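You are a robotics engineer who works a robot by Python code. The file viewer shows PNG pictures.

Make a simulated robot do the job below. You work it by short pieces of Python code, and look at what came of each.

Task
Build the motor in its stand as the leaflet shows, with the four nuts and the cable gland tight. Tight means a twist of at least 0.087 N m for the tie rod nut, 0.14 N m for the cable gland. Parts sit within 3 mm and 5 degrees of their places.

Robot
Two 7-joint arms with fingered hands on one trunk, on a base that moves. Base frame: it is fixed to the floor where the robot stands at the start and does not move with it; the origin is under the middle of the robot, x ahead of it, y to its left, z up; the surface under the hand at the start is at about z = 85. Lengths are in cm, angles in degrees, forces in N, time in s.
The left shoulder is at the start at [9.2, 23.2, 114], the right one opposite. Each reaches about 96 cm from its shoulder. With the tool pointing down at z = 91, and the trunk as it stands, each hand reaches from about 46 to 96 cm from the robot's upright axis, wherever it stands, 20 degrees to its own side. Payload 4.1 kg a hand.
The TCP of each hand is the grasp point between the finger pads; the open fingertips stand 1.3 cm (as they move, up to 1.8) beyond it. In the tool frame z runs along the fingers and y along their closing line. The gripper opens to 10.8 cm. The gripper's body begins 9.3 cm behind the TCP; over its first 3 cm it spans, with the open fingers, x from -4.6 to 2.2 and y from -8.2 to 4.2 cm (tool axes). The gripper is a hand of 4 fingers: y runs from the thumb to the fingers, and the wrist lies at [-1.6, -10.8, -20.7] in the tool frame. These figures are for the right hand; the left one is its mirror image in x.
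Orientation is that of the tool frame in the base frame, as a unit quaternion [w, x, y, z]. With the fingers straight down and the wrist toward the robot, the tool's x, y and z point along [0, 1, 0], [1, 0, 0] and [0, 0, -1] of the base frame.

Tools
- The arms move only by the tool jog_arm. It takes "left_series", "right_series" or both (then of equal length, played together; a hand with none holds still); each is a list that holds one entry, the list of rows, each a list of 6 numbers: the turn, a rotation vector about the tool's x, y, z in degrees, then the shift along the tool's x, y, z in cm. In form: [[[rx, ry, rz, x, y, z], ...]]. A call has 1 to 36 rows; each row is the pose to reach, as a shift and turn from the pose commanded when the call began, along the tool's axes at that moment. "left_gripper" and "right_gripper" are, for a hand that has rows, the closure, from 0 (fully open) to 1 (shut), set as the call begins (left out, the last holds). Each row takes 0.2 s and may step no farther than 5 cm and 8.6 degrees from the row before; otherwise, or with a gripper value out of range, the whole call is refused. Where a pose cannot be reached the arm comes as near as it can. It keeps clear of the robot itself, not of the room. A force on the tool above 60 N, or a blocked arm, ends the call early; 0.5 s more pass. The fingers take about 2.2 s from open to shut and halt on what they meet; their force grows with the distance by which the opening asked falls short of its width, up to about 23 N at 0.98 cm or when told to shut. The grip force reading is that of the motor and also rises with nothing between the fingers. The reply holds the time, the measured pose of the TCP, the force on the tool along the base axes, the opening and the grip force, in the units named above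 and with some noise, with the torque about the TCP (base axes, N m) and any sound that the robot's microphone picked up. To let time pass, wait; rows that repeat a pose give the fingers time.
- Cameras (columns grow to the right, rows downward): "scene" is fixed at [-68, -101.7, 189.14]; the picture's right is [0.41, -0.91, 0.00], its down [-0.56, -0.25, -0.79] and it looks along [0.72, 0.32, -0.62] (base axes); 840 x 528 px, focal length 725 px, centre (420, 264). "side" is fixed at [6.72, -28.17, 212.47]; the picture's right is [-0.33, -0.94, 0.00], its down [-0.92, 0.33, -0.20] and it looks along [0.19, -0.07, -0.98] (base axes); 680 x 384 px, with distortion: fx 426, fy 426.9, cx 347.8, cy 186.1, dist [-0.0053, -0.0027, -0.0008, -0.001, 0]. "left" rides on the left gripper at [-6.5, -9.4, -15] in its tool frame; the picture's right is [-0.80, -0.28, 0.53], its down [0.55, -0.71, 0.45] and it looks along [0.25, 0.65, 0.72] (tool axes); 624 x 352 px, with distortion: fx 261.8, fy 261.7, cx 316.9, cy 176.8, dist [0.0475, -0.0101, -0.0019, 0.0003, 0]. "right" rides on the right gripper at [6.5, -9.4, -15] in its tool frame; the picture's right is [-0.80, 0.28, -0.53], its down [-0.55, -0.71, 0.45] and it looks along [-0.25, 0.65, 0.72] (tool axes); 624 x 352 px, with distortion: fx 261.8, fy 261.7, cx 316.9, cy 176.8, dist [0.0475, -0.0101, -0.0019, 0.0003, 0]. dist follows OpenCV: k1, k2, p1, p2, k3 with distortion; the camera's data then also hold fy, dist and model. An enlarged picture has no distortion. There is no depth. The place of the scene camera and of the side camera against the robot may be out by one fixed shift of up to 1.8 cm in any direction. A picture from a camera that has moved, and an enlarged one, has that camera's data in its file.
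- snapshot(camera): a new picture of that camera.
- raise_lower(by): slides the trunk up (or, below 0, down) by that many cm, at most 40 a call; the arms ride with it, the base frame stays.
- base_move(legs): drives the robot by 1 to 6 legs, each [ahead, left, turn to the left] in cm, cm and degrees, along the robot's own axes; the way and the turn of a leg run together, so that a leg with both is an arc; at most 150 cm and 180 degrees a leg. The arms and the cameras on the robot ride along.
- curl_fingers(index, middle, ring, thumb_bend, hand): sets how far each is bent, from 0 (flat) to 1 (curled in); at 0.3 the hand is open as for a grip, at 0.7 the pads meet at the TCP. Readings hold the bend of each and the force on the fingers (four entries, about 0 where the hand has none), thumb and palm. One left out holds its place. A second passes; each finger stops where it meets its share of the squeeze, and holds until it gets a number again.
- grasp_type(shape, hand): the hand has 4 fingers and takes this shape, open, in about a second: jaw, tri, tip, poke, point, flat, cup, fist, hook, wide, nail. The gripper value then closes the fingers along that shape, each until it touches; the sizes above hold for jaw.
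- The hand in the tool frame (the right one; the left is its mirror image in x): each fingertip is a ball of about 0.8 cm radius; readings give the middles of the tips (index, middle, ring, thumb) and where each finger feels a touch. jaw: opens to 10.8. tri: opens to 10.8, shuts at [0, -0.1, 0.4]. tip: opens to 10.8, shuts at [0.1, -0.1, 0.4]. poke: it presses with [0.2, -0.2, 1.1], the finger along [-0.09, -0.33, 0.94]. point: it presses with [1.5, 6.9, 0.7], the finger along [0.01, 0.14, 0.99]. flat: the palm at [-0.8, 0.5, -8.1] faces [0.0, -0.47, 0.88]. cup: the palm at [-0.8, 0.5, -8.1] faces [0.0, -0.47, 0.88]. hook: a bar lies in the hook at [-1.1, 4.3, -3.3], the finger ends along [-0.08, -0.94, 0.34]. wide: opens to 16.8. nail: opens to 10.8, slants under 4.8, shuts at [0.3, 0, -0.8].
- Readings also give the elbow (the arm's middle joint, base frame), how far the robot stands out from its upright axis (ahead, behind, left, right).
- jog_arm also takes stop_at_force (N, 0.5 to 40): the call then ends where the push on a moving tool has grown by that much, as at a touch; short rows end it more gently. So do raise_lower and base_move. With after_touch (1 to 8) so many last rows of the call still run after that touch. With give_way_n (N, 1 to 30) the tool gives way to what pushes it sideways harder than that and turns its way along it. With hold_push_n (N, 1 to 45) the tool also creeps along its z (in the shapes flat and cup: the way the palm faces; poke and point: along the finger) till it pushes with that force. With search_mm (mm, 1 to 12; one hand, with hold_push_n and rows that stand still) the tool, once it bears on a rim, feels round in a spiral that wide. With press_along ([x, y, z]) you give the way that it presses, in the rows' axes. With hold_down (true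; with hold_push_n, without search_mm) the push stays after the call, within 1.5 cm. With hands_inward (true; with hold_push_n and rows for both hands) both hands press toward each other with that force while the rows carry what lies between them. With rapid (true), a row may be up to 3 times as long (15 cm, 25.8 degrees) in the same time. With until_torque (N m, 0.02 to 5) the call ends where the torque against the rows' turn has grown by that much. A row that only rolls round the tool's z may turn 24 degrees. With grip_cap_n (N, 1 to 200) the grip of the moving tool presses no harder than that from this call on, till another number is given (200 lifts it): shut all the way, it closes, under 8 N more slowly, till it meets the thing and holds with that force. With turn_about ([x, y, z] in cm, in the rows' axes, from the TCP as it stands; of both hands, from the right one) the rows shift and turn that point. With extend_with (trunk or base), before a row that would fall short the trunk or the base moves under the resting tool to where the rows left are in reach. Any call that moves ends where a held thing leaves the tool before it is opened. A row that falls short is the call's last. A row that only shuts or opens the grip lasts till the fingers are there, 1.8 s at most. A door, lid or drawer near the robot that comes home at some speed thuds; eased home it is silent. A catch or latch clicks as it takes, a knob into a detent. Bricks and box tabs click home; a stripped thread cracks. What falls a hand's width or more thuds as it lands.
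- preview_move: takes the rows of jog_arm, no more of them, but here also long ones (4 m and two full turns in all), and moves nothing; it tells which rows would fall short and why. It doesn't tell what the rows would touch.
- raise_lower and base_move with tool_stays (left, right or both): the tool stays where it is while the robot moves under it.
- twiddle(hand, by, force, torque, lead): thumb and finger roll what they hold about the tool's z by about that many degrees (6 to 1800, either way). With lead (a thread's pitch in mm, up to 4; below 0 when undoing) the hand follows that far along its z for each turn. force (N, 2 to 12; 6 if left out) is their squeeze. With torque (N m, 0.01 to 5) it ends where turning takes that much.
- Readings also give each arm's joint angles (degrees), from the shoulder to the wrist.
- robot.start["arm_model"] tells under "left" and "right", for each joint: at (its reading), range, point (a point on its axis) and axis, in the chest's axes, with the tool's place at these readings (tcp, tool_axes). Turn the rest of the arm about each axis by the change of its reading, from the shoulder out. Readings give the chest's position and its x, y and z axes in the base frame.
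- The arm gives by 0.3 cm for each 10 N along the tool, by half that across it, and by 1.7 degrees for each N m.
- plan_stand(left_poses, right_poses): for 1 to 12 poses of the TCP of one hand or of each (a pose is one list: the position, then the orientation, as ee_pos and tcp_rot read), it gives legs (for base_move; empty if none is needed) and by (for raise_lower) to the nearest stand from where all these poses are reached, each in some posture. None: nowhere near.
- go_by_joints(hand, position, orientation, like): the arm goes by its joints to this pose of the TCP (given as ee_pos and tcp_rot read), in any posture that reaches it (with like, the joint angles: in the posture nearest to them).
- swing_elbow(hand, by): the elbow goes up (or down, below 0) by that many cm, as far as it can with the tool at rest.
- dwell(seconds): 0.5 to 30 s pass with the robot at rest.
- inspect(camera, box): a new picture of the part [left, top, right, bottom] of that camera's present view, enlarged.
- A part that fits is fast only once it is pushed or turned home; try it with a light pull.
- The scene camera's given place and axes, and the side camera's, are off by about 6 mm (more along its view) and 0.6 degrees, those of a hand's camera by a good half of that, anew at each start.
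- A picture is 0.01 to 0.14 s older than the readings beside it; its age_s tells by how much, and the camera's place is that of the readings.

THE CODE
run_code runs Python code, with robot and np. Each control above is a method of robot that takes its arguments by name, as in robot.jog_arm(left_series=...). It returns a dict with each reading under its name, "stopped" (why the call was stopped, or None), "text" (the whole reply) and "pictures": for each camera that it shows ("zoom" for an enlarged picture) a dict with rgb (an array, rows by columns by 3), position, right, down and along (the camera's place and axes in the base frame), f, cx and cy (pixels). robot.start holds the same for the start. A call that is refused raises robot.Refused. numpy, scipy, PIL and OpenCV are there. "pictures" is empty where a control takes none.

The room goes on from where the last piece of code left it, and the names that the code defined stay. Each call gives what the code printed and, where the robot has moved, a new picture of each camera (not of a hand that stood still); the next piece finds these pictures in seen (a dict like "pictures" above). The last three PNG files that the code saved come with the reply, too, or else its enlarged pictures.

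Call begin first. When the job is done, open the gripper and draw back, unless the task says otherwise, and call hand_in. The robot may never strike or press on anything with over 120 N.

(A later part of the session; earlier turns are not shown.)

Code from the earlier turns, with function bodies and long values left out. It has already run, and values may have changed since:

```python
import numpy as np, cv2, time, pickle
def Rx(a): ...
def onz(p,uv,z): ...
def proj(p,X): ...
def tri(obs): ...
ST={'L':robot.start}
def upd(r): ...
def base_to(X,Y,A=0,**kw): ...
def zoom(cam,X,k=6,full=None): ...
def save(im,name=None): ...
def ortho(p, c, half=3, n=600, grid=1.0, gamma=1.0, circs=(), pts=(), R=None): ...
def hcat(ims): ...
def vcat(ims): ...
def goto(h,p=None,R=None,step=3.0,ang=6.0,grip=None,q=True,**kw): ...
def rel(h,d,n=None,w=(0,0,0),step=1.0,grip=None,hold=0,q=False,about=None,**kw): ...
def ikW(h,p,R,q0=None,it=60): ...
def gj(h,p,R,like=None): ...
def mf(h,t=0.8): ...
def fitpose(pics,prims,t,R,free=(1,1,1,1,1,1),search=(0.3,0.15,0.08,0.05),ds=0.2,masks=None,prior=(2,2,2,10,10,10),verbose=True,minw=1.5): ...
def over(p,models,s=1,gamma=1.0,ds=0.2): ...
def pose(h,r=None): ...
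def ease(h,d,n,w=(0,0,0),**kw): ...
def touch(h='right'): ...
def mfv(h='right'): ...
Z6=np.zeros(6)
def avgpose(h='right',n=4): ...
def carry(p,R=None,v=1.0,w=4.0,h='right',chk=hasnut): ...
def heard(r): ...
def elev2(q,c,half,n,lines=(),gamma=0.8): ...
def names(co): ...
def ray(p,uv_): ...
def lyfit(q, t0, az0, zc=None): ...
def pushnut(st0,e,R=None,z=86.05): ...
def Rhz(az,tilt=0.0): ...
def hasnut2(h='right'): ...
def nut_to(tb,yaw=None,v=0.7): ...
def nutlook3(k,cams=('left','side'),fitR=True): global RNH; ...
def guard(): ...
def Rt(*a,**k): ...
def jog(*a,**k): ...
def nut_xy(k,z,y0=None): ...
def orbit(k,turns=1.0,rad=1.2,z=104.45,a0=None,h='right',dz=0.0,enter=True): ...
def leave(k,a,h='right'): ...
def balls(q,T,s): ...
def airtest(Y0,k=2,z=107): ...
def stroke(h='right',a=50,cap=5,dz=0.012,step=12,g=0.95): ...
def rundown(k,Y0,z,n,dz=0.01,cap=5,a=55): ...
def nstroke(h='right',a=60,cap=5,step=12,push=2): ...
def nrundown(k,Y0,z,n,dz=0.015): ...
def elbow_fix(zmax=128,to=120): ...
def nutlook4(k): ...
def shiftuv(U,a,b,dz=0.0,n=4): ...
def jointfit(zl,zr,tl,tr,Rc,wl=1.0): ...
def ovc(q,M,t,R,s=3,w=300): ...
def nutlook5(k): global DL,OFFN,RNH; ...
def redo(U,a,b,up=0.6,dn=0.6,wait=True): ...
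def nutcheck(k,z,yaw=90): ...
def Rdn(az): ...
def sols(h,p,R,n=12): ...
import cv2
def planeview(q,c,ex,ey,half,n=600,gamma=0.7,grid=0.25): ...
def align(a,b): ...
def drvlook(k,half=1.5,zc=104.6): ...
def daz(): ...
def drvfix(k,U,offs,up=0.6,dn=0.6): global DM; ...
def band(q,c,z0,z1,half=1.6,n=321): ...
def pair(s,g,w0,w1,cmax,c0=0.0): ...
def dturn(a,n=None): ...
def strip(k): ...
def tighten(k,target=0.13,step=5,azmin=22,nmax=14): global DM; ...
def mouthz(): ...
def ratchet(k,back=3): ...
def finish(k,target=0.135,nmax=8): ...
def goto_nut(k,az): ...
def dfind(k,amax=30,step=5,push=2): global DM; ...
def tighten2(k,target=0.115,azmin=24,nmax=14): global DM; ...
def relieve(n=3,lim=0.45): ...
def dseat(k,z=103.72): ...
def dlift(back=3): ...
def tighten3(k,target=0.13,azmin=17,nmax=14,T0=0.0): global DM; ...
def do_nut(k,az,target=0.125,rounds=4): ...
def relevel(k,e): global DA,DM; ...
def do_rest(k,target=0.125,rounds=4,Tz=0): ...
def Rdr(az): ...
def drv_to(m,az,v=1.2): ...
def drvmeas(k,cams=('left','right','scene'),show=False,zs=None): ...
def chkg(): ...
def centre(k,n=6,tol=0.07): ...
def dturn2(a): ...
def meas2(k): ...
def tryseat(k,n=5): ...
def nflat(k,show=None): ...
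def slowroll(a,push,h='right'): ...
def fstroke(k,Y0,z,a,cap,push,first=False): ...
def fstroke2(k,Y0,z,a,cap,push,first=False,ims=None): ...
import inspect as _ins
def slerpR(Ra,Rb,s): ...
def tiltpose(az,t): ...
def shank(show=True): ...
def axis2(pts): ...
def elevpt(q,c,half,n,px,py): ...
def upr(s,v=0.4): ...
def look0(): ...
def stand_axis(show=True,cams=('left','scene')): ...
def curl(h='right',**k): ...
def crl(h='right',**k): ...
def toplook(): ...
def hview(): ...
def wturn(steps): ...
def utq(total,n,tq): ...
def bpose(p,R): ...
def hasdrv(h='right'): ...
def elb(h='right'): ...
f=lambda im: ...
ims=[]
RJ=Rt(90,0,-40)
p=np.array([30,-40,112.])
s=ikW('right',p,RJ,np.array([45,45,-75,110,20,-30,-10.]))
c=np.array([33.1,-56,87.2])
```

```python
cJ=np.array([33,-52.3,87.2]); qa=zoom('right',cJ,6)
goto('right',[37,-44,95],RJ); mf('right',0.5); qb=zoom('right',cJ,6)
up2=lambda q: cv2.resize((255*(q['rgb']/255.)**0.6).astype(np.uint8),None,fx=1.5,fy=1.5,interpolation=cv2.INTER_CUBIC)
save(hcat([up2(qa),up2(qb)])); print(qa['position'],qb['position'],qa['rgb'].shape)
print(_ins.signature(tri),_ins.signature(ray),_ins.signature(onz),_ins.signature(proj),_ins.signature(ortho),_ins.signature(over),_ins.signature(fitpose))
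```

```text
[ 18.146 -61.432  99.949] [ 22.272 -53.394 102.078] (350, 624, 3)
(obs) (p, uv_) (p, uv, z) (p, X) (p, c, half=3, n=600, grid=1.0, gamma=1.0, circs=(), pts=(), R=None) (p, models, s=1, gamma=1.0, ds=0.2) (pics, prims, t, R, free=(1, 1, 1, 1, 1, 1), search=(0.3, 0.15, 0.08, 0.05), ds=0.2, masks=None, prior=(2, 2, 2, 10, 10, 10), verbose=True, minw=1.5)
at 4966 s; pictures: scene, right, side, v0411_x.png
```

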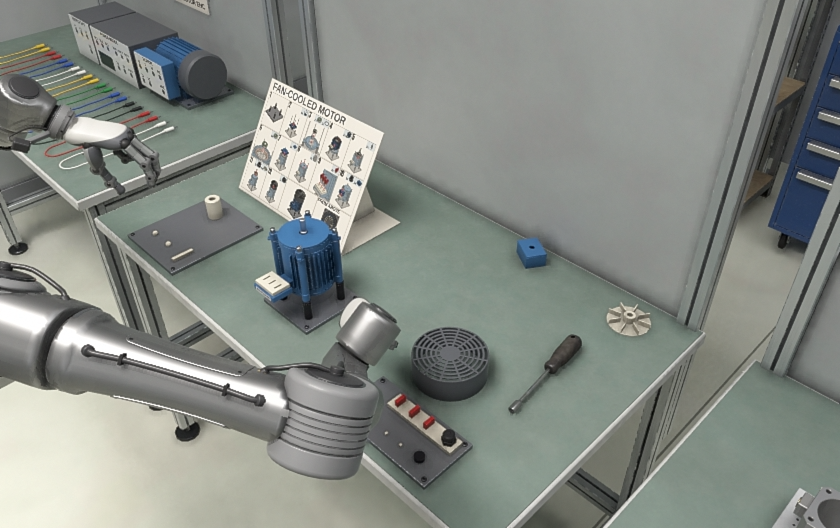

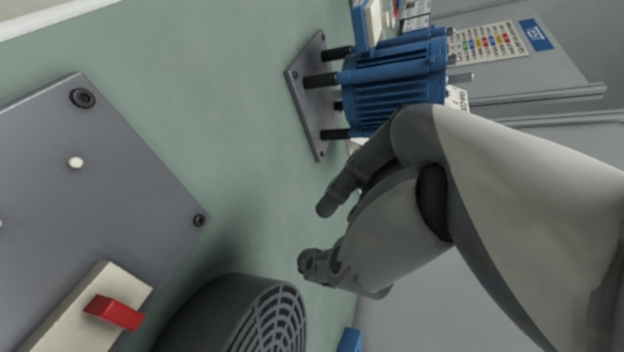

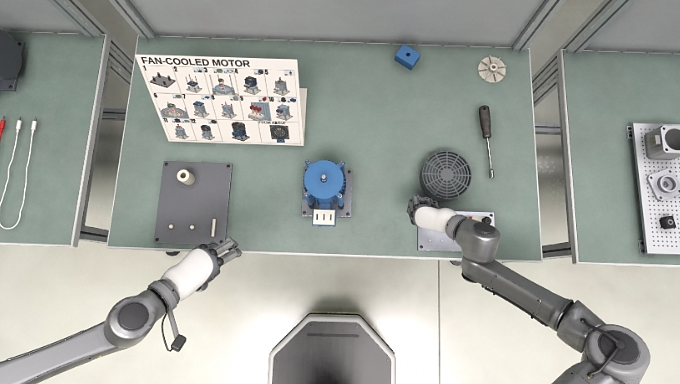

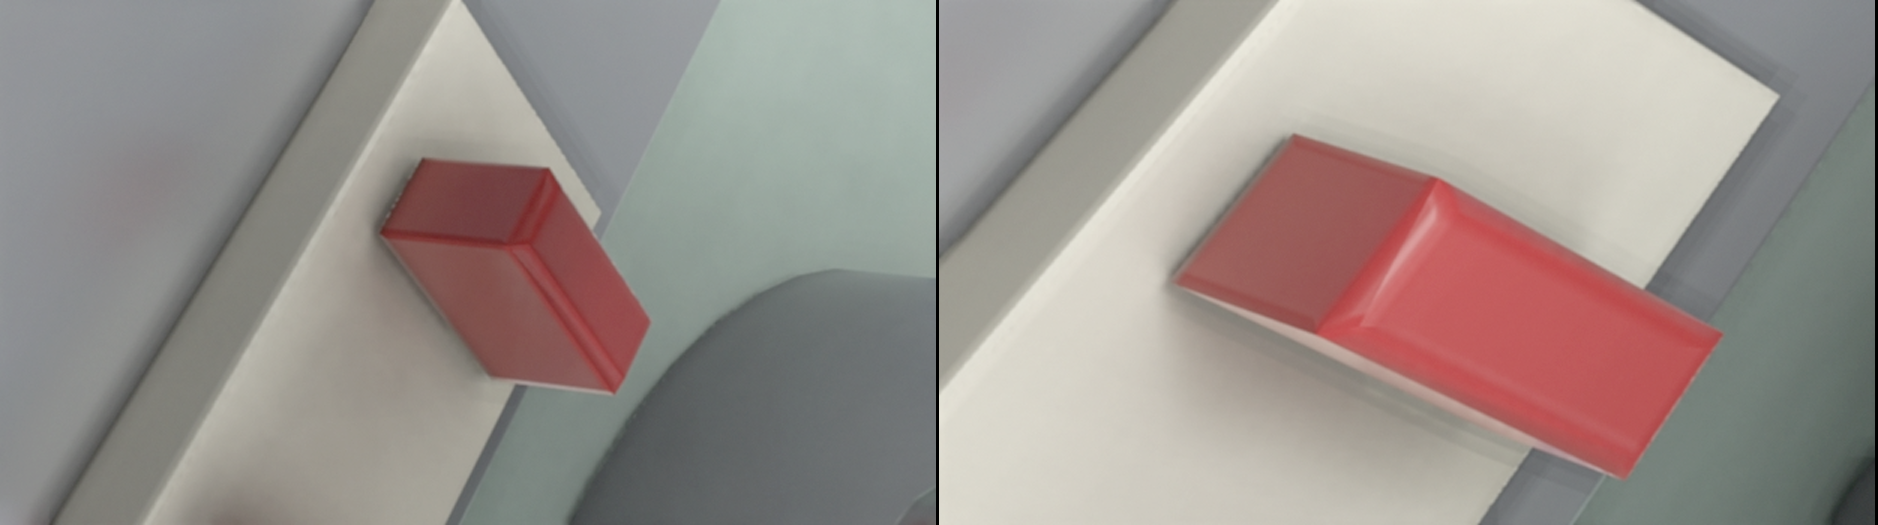

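```python
A_=[(423,158),(549,169),(381,233),(512,246),(651,322),(615,394)]
B_=[(1294,134),(1438,178),(1174,283),(1318,334),(1722,335),(1628,478)]
for a,b in zip(A_,B_):
    a=(np.array(a)+0.5)/1.5-0.5; b=(np.array(b)-[939,0]+0.5)/1.5-0.5
    print(tri([(qa,a),(qb,b)]))
goto('right',[30,-30,105],RJ); goto('right',[30,-16.9,103],RJ); mf('right',0.5); print(np.round(ST['L']['right_joint angles']),elb())
cB=np.array([31.84,-16.85,95.55]); qr=zoom('right',cB,4); ql=zoom('left',cB,5)
o=lambda q: (lambda x: x[0] if isinstance(x,tuple) else x)(ortho(q,cB,4,640,gamma=0.8))
save(hcat([o(qr),o(ql),o(zoom('side',cB,6))]))
```

```text
(array([ 31.938, -52.009,  87.163]), array([0.013, 0.013]))
(array([ 31.935, -52.011,  88.441]), array([0.009, 0.009]))
(array([ 31.929, -52.794,  87.185]), array([0.02, 0.02]))
(array([ 31.9  , -52.8  ,  88.498]), array([0.007, 0.007]))
(array([ 34.121, -52.035,  88.455]), array([0.001, 0.001]))
(array([ 34.11 , -52.796,  88.458]), array([0.018, 0.018]))
[ 58.  43. -82. 124.  15. -49.  10.] [ 12.2 -61.3 121.1]
at 4971 s; pictures: scene, right, side, v0412_x.png
```

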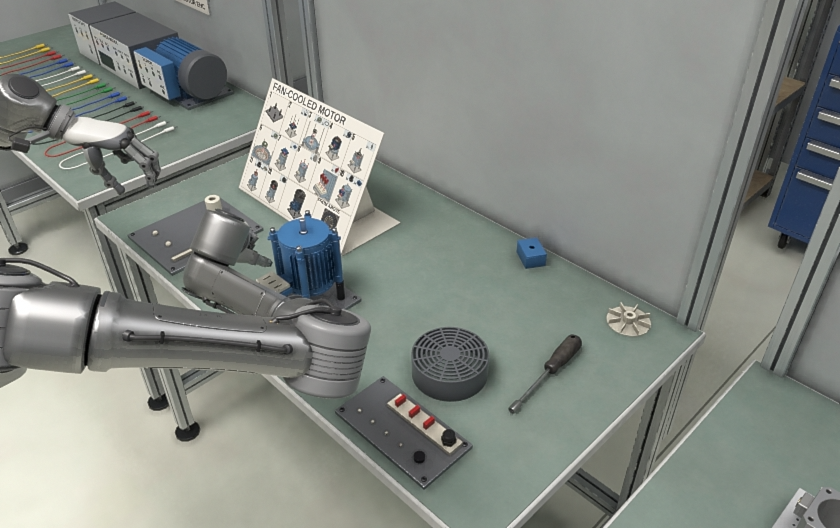

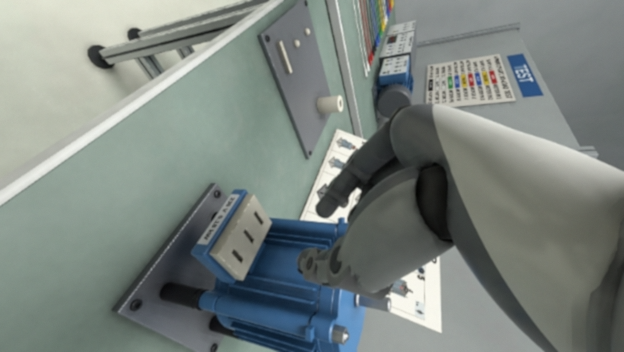

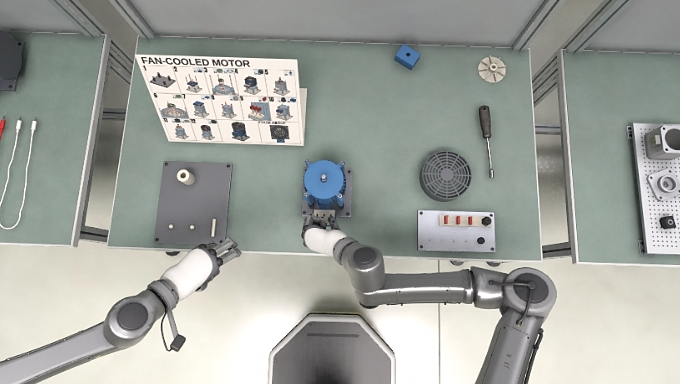

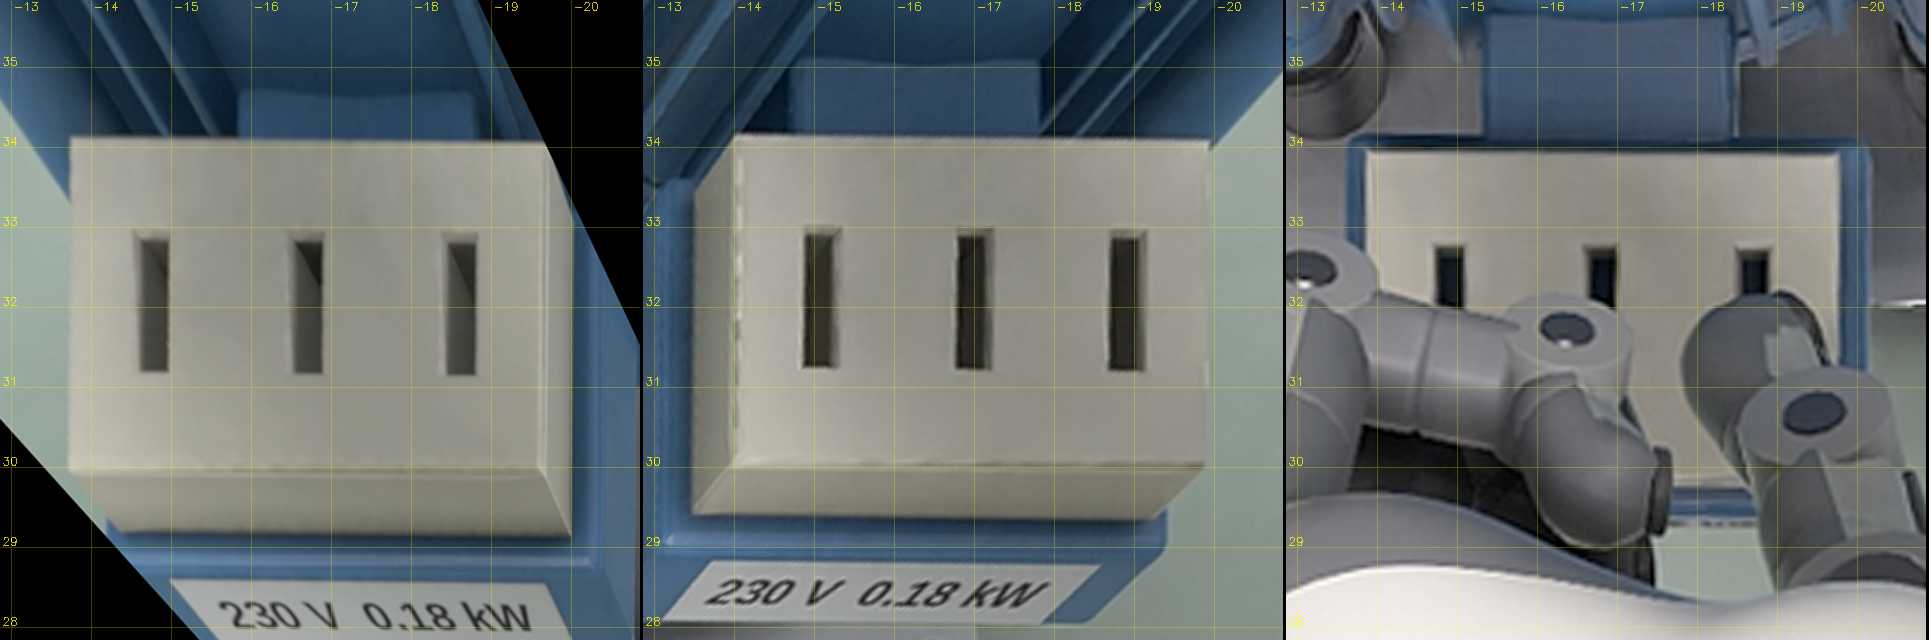

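```python
SLOT=[np.array([31.82,y,95.77]) for y in (-14.93,-16.83,-18.73)]
JUM=[np.array([33.02,y,88.46]) for y in (-52.40,-56.0,-59.6)]
def tipmid(h='right'):
    t=np.array(ST['L'][h+'_fingertips']); return (t[0]+t[3])/2
def jview(c,cams=('right',),half=2.2,n=550,k=6): return [elev2(zoom(cam,c,k),c,half,n)[0] for cam in cams]
goto('right',[29,-32,105],RJ); goto('right',JUM[0]+[-1,0,6],RJ)
jog('right',[Z6]*4,grip=0.82,ok=True); print(ST['L']['right_fingertips'],ST['L']['right_gripper_width'])
TM=np.array([0.03,-0.05,0.38])
carry(JUM[0]+[0,0,1.5]-RJ@TM,RJ,chk=None)
r=rel('right',JUM[0]+[0,0,-0.38]-RJ@TM-pose('right')[0],n=6,ok=True,stop_at_force=3.0)
P,Rh=pose('right'); print(P+Rh@tipmid()-JUM[0])
save(hcat(jview(JUM[0])+[cv2.resize(zoom('side',JUM[0],6)['rgb'],(974,550))]))
```

```text
[[0.05, 1.7, 0.5], [-0.91, -0.34, -5.09], [-2.67, -0.83, -5.87], [-0.07, -1.8, 0.28]] 1.74
carry [ 32.58 -52.37  90.34]  [] [[0.93, 1.47, 0.48], [-0.93, 1.53, 0.41], [-2.26, 1.51, 0.19], [-0.07, -1.65, 0.25]] 0.0 0.0
R p [ 32.91 -52.28  88.25] ypr [ 90.    0.2 -40.4] F [ 0.1 -1.  -0.5] T [-0.03 -0.    0.01] w 1.69 g 0.0 stop: None
[ 0.131  0.108 -0.531]
at 4980 s; pictures: scene, right, side, v0413_x.png
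```

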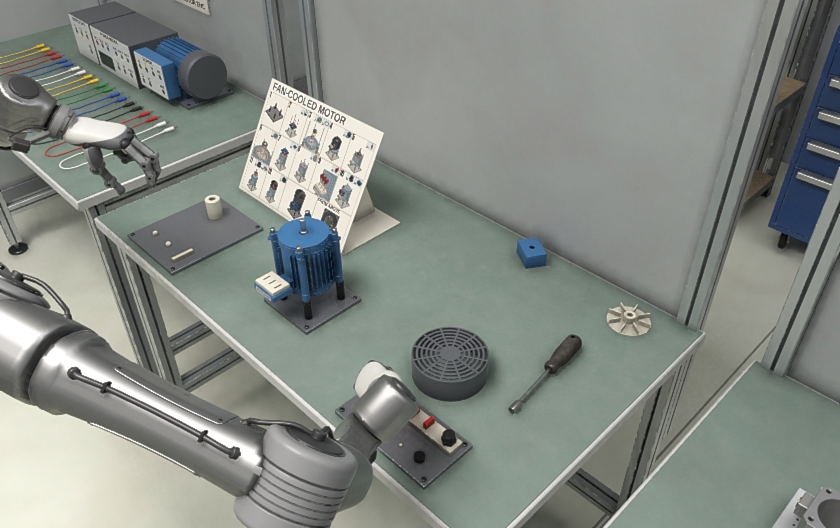

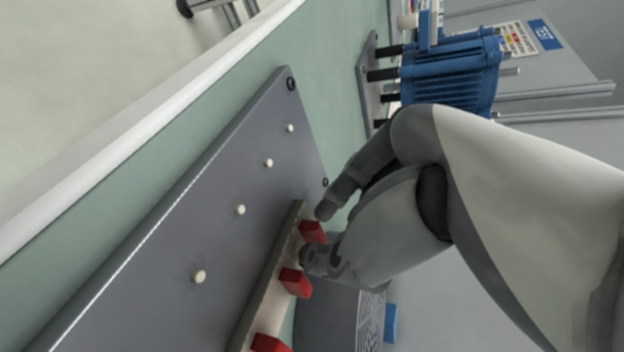

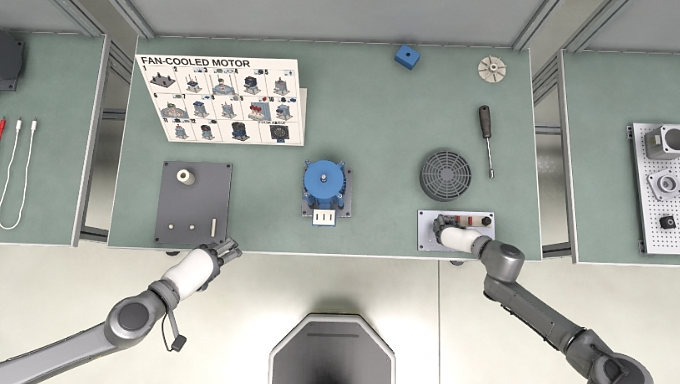

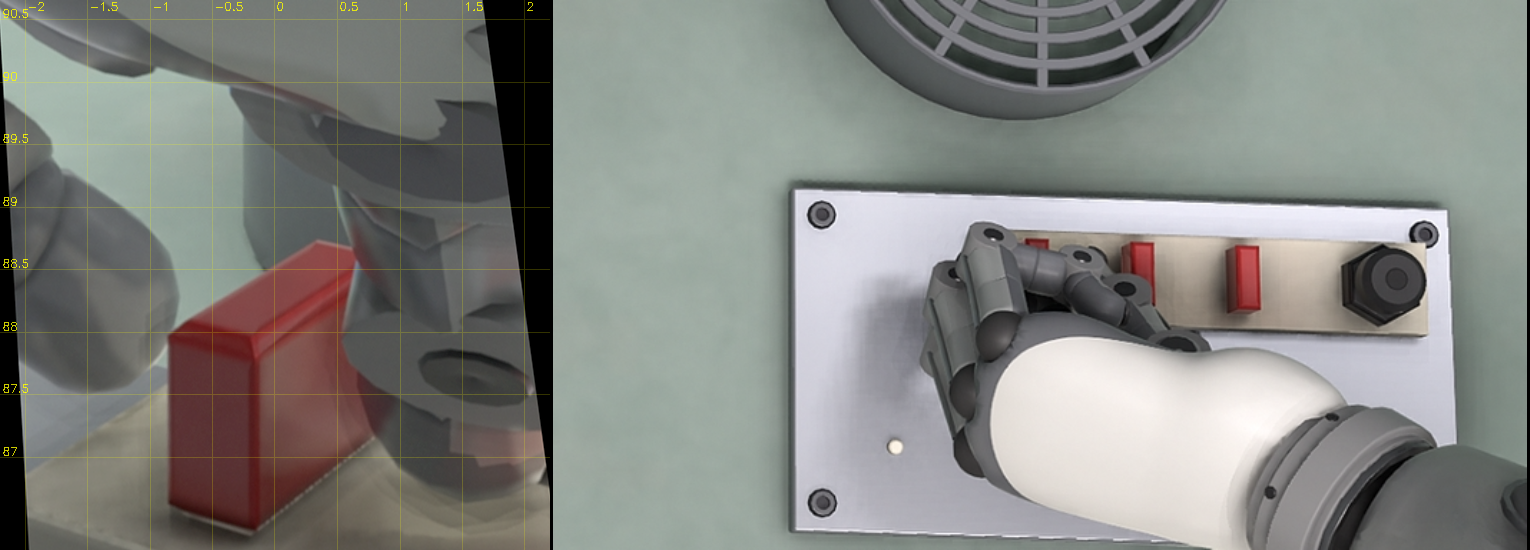

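```python
r=jog('right',[Z6]*6,grip=1.0,ok=True,grip_cap_n=6); print(r['right_gripper_width'],r['right_finger forces'],touch('right'),r['right_fingertips'],np.round(mfv('right'),1))
Pg_,Rg_=avgpose('right',2)
for dz in (0.4,0.5,0.8):
    r=rel('right',[0,0,dz],n=3,ok=True,q=True); mf('right',0.5); print(np.round(mfv('right'),1),r['right_gripper_width'],r['right_finger forces'],heard(r))
r=rel('right',[0,0,2],n=3,ok=True,q=True)
P,Rh=pose('right'); JT=Rg_.T@(JUM[0]-Pg_); c=P+Rh@JT-[0,0,1.2]; print(JT)
save(hcat(jview(c,('right',))))
```

```text
0.25 [5.1, 0.0, 0.0, 0.0, 5.8, 0.0] [[0.1, 0.27, 0.34], None, None, [0.13, -0.52, 0.37]] [[0.16, 0.91, 0.52], [-0.85, -0.36, -6.14], [-2.69, -0.59, -7.03], [0.08, -1.09, 0.27]] [ 0.1 -0.1 -0. ]
[ 0.3 -0.  -0.2] 0.25 [5.5, 0.0, 0.0, 0.0, 5.6, 0.1] []
[0.1 0.1 0.1] 0.25 [5.5, 0.1, 0.1, 0.0, 5.6, 0.0] []
[-0.3 -0.5  0.1] 0.25 [5.4, 0.0, 0.0, 0.1, 5.5, 0.0] []
[-0.181 -0.144 -0.096]
at 4989 s; pictures: scene, right, side, v0414_x.png
```

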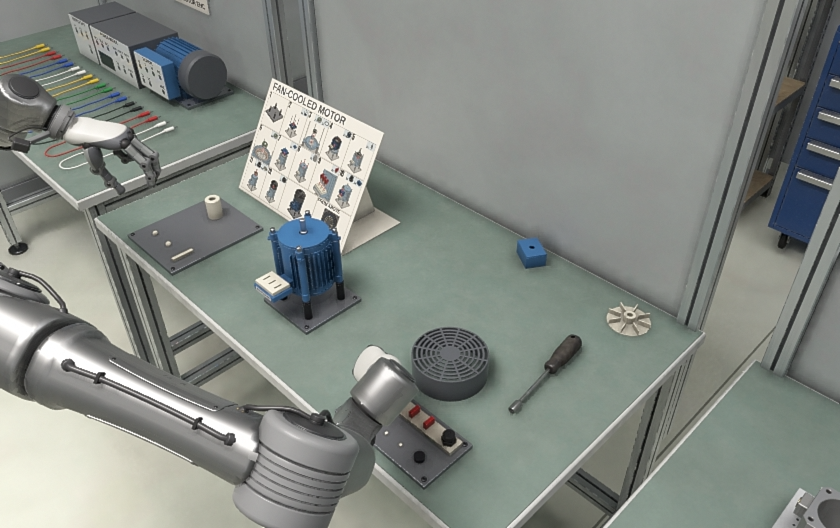

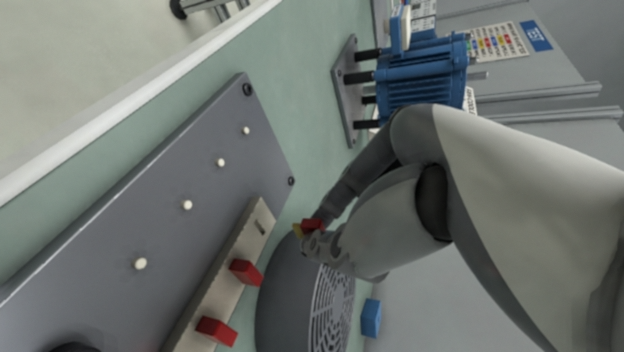

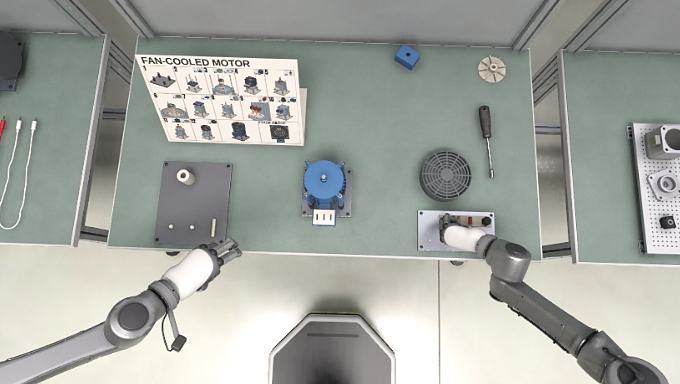

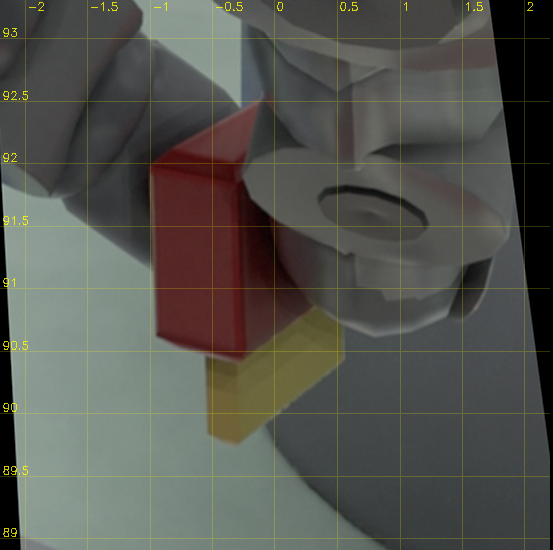

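```python
def hasj(h='right'):
    f=ST['L'][h+'_finger forces']; return f[0]>2 and f[4]>2 and ST['L'][h+'_gripper_width']>0.1
goto('left',[28,6,108],Rt(-55,30)); goto('left',[33,1,100],Rt(-65,40)); print(pose('left')[0],np.round(ST['L']['left_joint angles']))
carry([29,-38,102],RJ,v=2,chk=hasj); carry([29.5,-17,102],RJ,v=2,chk=hasj)
def jgo(k,dz,v=0.7,off=(0,0)): carry(SLOT[k]+[off[0],off[1],1.3+0.8+dz]-RJ@JT,RJ,v=v,chk=hasj)
jgo(0,0.5); print(elb())
c=SLOT[0]+[0,0,0.8]; save(hcat(jview(c,('right','left'))))
print(zoom('left',c,6)['position'])
```

```text
[32.933  0.934 99.91 ] [ 23.  56. -44.  88. -30.  35.  79.]
carry [ 29.   -37.98 101.87]  [] [[0.12, 0.36, 0.52], None, None, [0.01, -0.32, 0.31]] 5.5 5.5
carry [ 29.63 -17.1  102.04]  [] [[0.0, 0.34, 0.48], None, None, [0.04, -0.44, 0.34]] 5.4 5.4
carry [ 31.66 -14.89  98.26]  [] [[0.14, 0.42, 0.37], None, None, [0.1, -0.4, 0.41]] 5.3 5.3
[ 11.9 -58.9 117.2]
[ 19.87   14.16  105.237]
at 5003 s; pictures: scene, right, left, side, v0415_x.png
```

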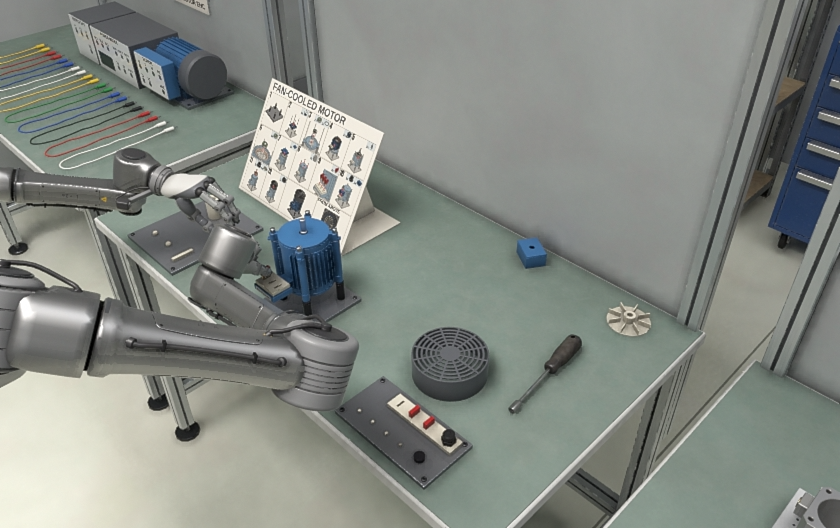

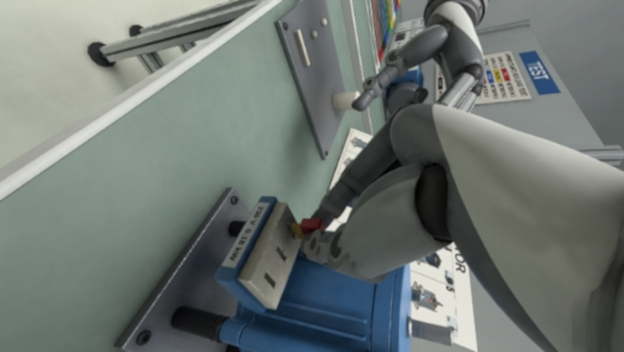

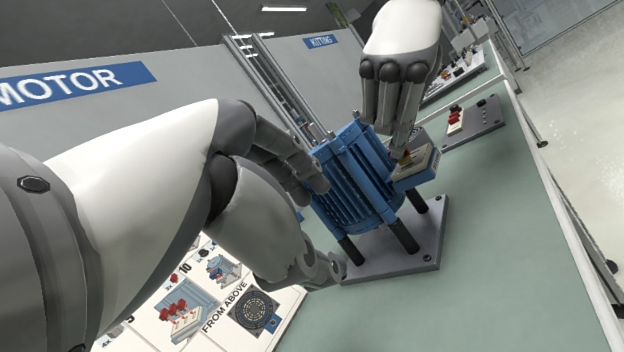

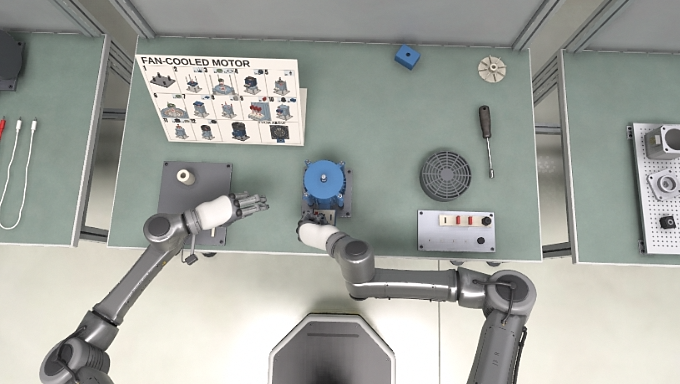

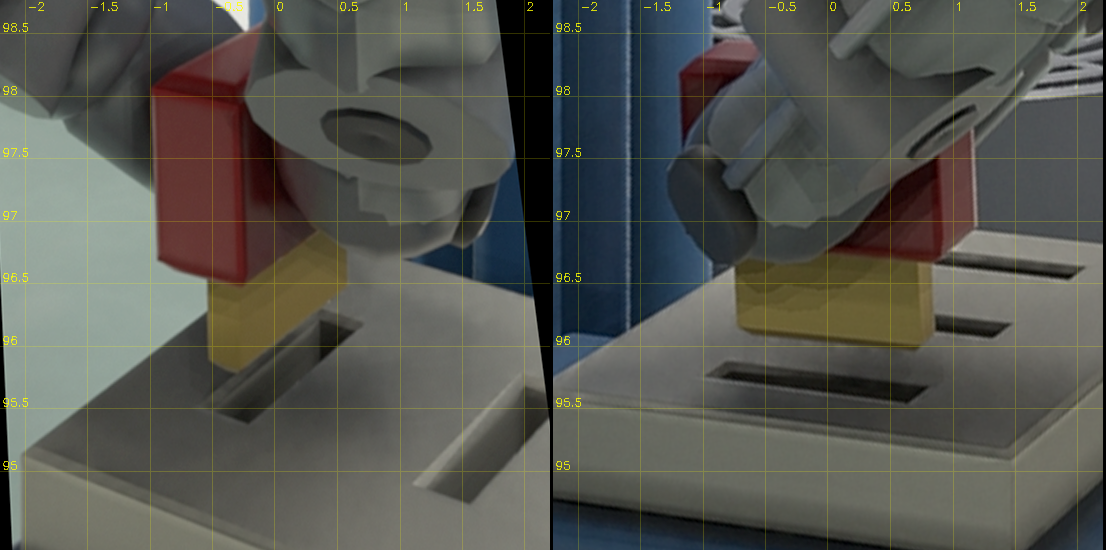

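```python
P,Rh=avgpose('right',2); JT=Rh.T@(SLOT[0]+[-0.135,-0.065,2.1+0.42]-P); print(JT)
jgo(0,0.9,v=0.4); jgo(0,0.2,v=0.3); mf('right',0.5)
P,Rh=avgpose('right',2); print(P+Rh@JT-SLOT[0])
c=SLOT[0]+[0,0,0.5]; save(hcat(jview(c,('right','left'),half=1.5,n=600)))
```

```text
[-0.024 -0.124  0.006]
carry [ 31.79 -14.72  98.68]  [] [[0.13, 0.33, 0.4], None, None, [0.13, -0.42, 0.38]] 5.4 5.4
carry [ 31.71 -14.79  98.07]  [] [[0.08, 0.43, 0.49], None, None, [0.11, -0.42, 0.38]] 5.4 5.4
[0.097 0.056 2.331]
at 5007 s; pictures: scene, side, v0416_x.png
```

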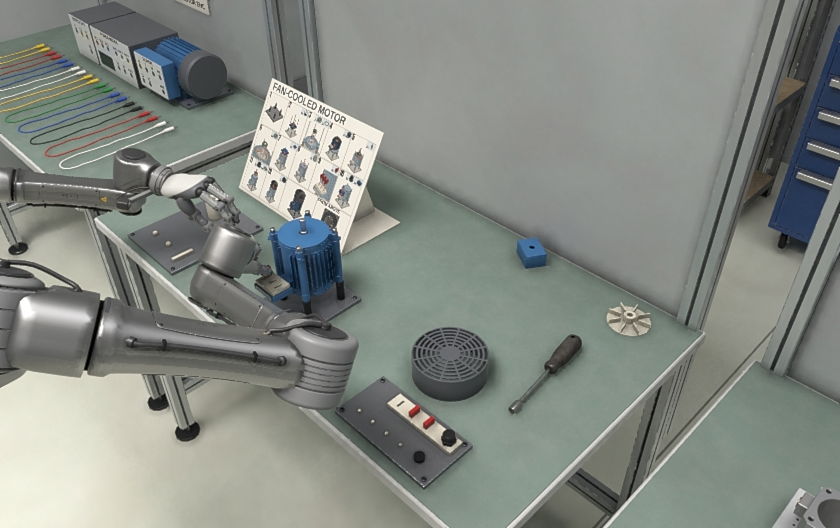

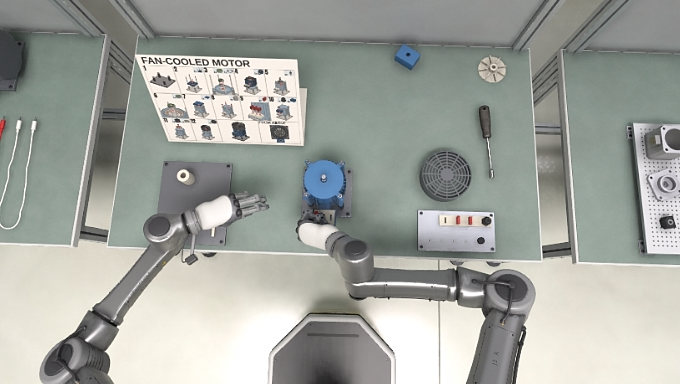

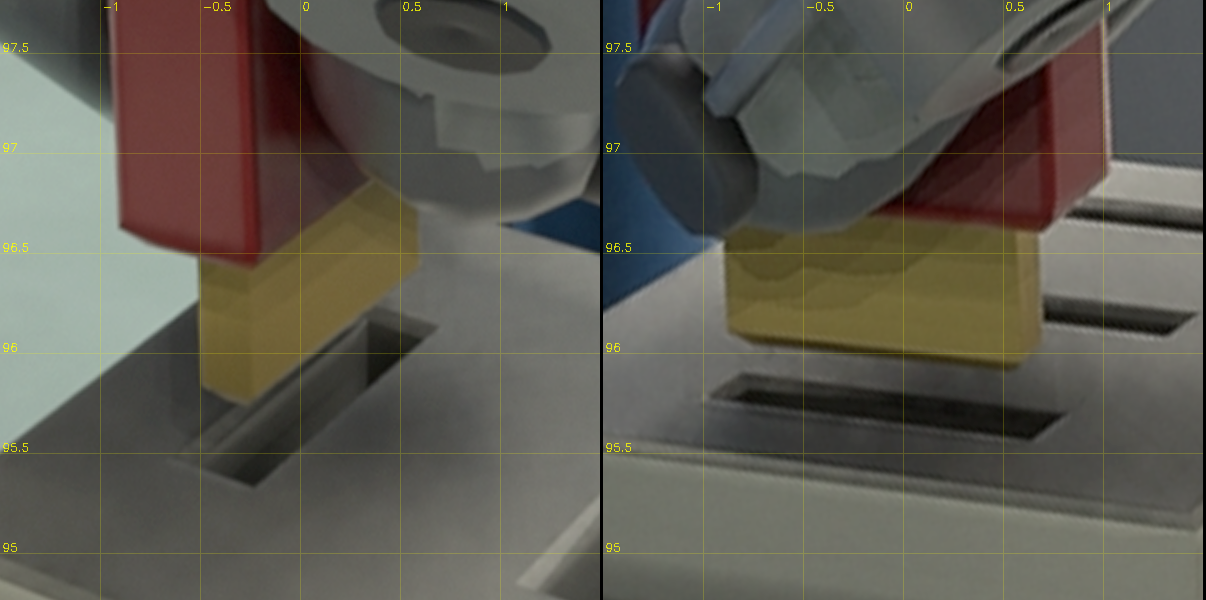

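```python
def jz(): P,Rh=pose('right'); return (P+Rh@JT)[2]-95.77-1.3
r=rel('right',[0,0,-jz()-0.05],n=10,ok=True,stop_at_force=3.0); mf('right',0.5); print('above home',jz(),mfv('right'),heard(r))
c=SLOT[0]+[0,0,0.5]; save(hcat(jview(c,('right','left'),half=1.5,n=600)))
```

```text
R p [ 31.86 -14.81  96.96] ypr [ 90.4  -0.1 -39.9] F [0.5 0.5 1. ] T [-0.   -0.02 -0.03] w 0.22 g 6.2 stop: None
    right_touch: [[0.16, 0.25, 0.32], -, -, [0.1, -0.52, 0.29]] | heard: snap
above home -0.0687294069475144 [-1.079 -0.425  2.14 ] ['heard: snap']
at 5011 s; pictures: scene, right, side, v0417_x.png
```

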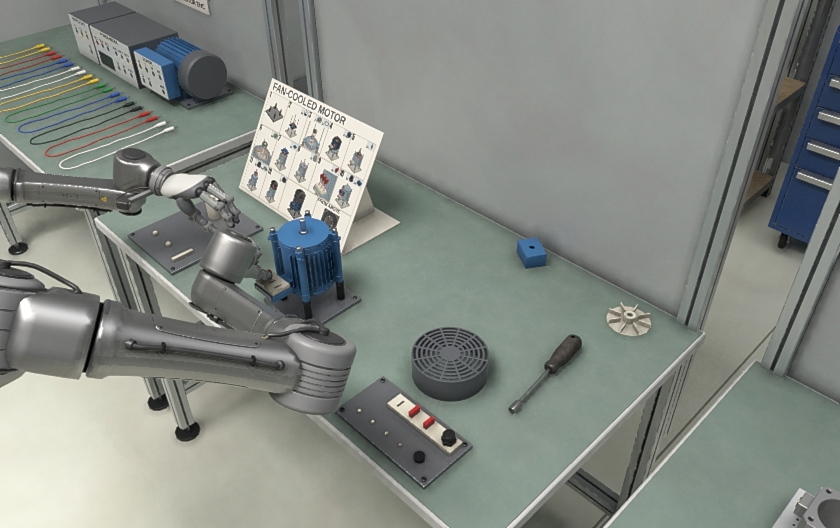

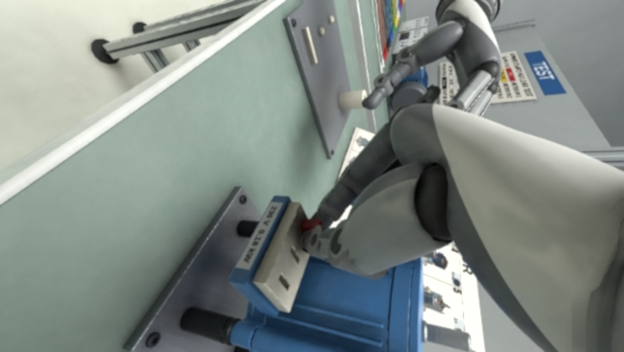

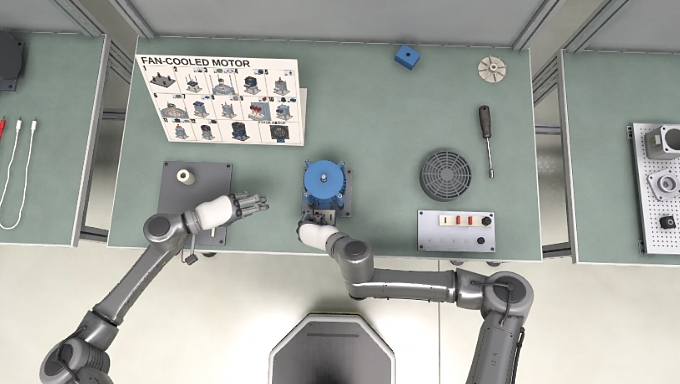

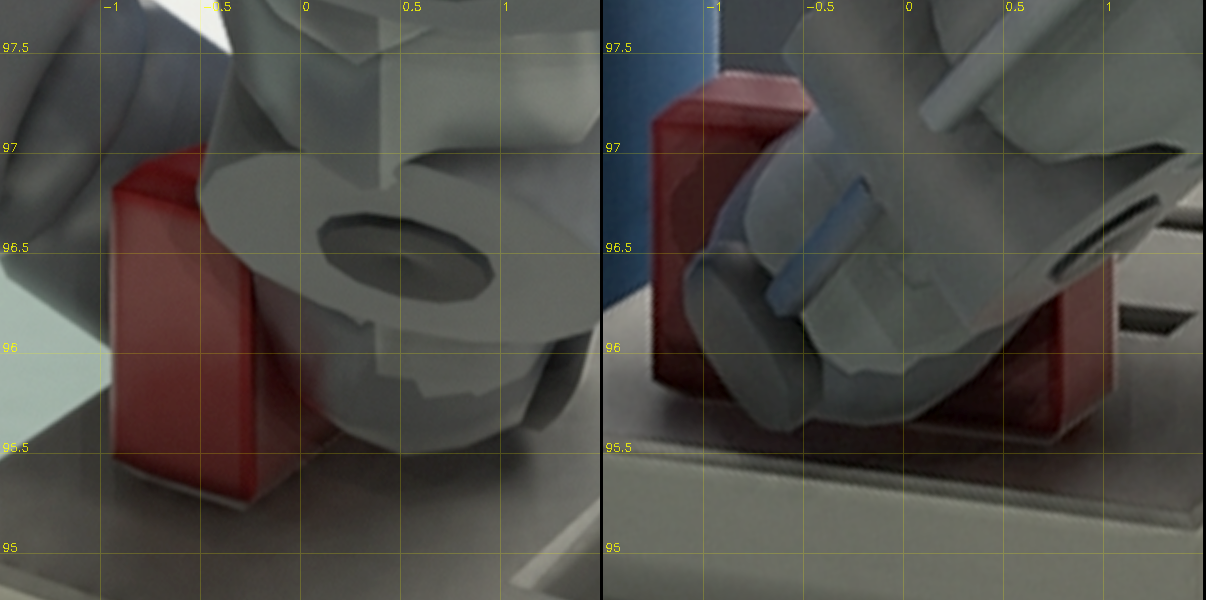

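```python
r=jog('right',[Z6]*5,grip=0.82,ok=True); print(r['right_gripper_width'],heard(r))
rel('right',[-1.5,0,4],n=4,ok=True,q=True)
goto('right',[29,-32,103],RJ); goto('right',JUM[1]+[-1,0,5],RJ); mf('right',0.5)
BOXJ=[np.array(p) for p in [(-1.1,-0.4,0),(1.1,-0.4,0),(1.1,0.4,0),(-1.1,0.4,0)]]
def jover(q,c,s=1.5):
    im=cv2.resize((255*(q['rgb']/255.)**0.6).astype(np.uint8),None,fx=s,fy=s,interpolation=cv2.INTER_CUBIC)
    T=[c+b for b in BOXJ]; B=[t-[0,0,1.3] for t in T]
    for X in T+B[:2]+B[3:]:
        u=(np.array(proj(q,X)).ravel()+0.5)*s-0.5; cv2.circle(im,(int(round(u[0])),int(round(u[1]))),2,(0,255,0),-1)
    return im
q=zoom('right',JUM[1]-[0,0,0.6],6); save(jover(q,JUM[1]))
```

```text
2.05 []
at 5020 s; pictures: scene, right, side, v0418_x.png
```

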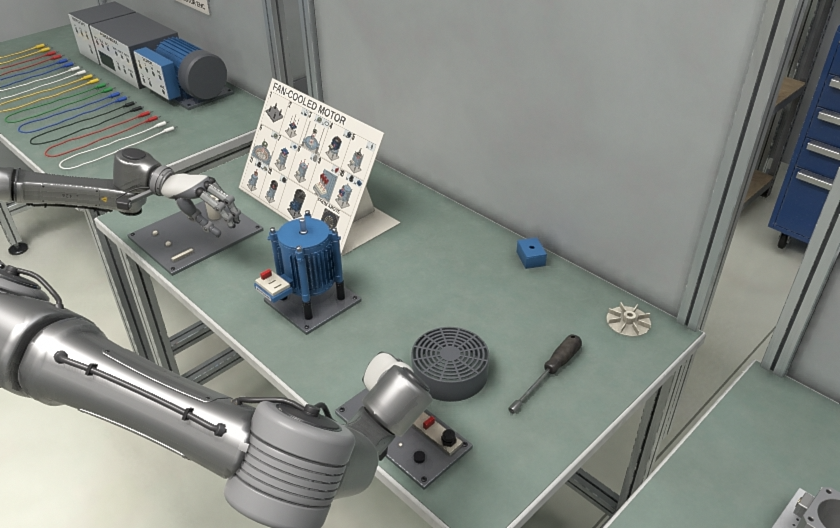

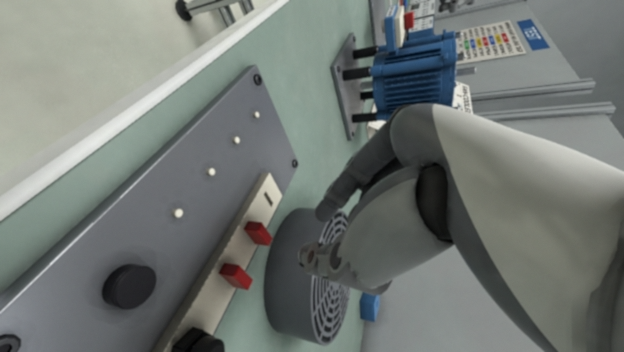

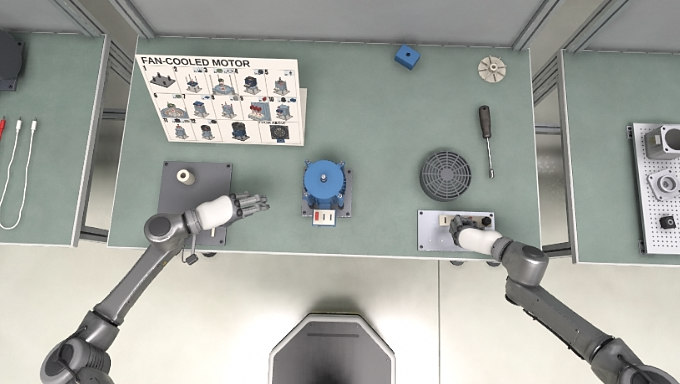

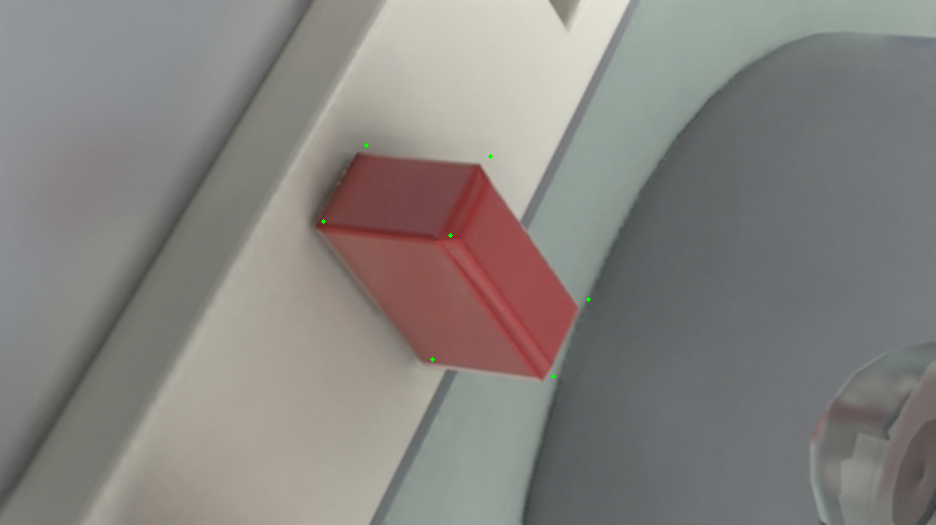

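```python
RJ=Rx(4)@Rt(90,0,-40); TM=np.array([0.1,-0.06,0.39]); JUM[1]=np.array([33.0,-56.04,88.43])
def jpick(J,depth):
    global JT
    carry(J+[0,0,1.5]-RJ@TM,RJ,chk=None)
    ease('right',J+[0,0,-depth]-RJ@TM-pose('right')[0],8,ok=True); mf('right',0.5)
    P,Rh=avgpose('right',2); print('tips rel top',np.round(P+Rh@TM-J,2))
    return jview(J,half=1.5,n=600)
def jclose(J):
    global JT
    r=jog('right',[Z6]*6,grip=1.0,ok=True,grip_cap_n=5); print(r['right_gripper_width'],r['right_finger forces'],touch('right'),r['right_fingertips'],np.round(mfv('right'),1))
    Pg_,Rg_=avgpose('right',2); JT=Rg_.T@(J-Pg_); print(JT)
    a=jview(J,half=1.5,n=600)
    ease('right',[0,0,1.5],6,ok=True); r=ease('right',[0,0,2.5],4,ok=True); print(r['right_gripper_width'],r['right_finger forces'],touch('right'))
    P,Rh=pose('right'); return a+jview(P+Rh@JT-[0,0,0.8],half=1.5,n=600)
a=jpick(JUM[1],0.2); save(hcat(a))
```

```text
carry [ 32.86 -55.98  90.3 ]  [] [[0.22, 0.35, 0.37], None, None, [0.07, -0.49, 0.27]] 0.0 0.0
tips rel top [-0.17  0.02 -0.13]
at 5025 s; pictures: scene, right, side, v0419_x.png
```

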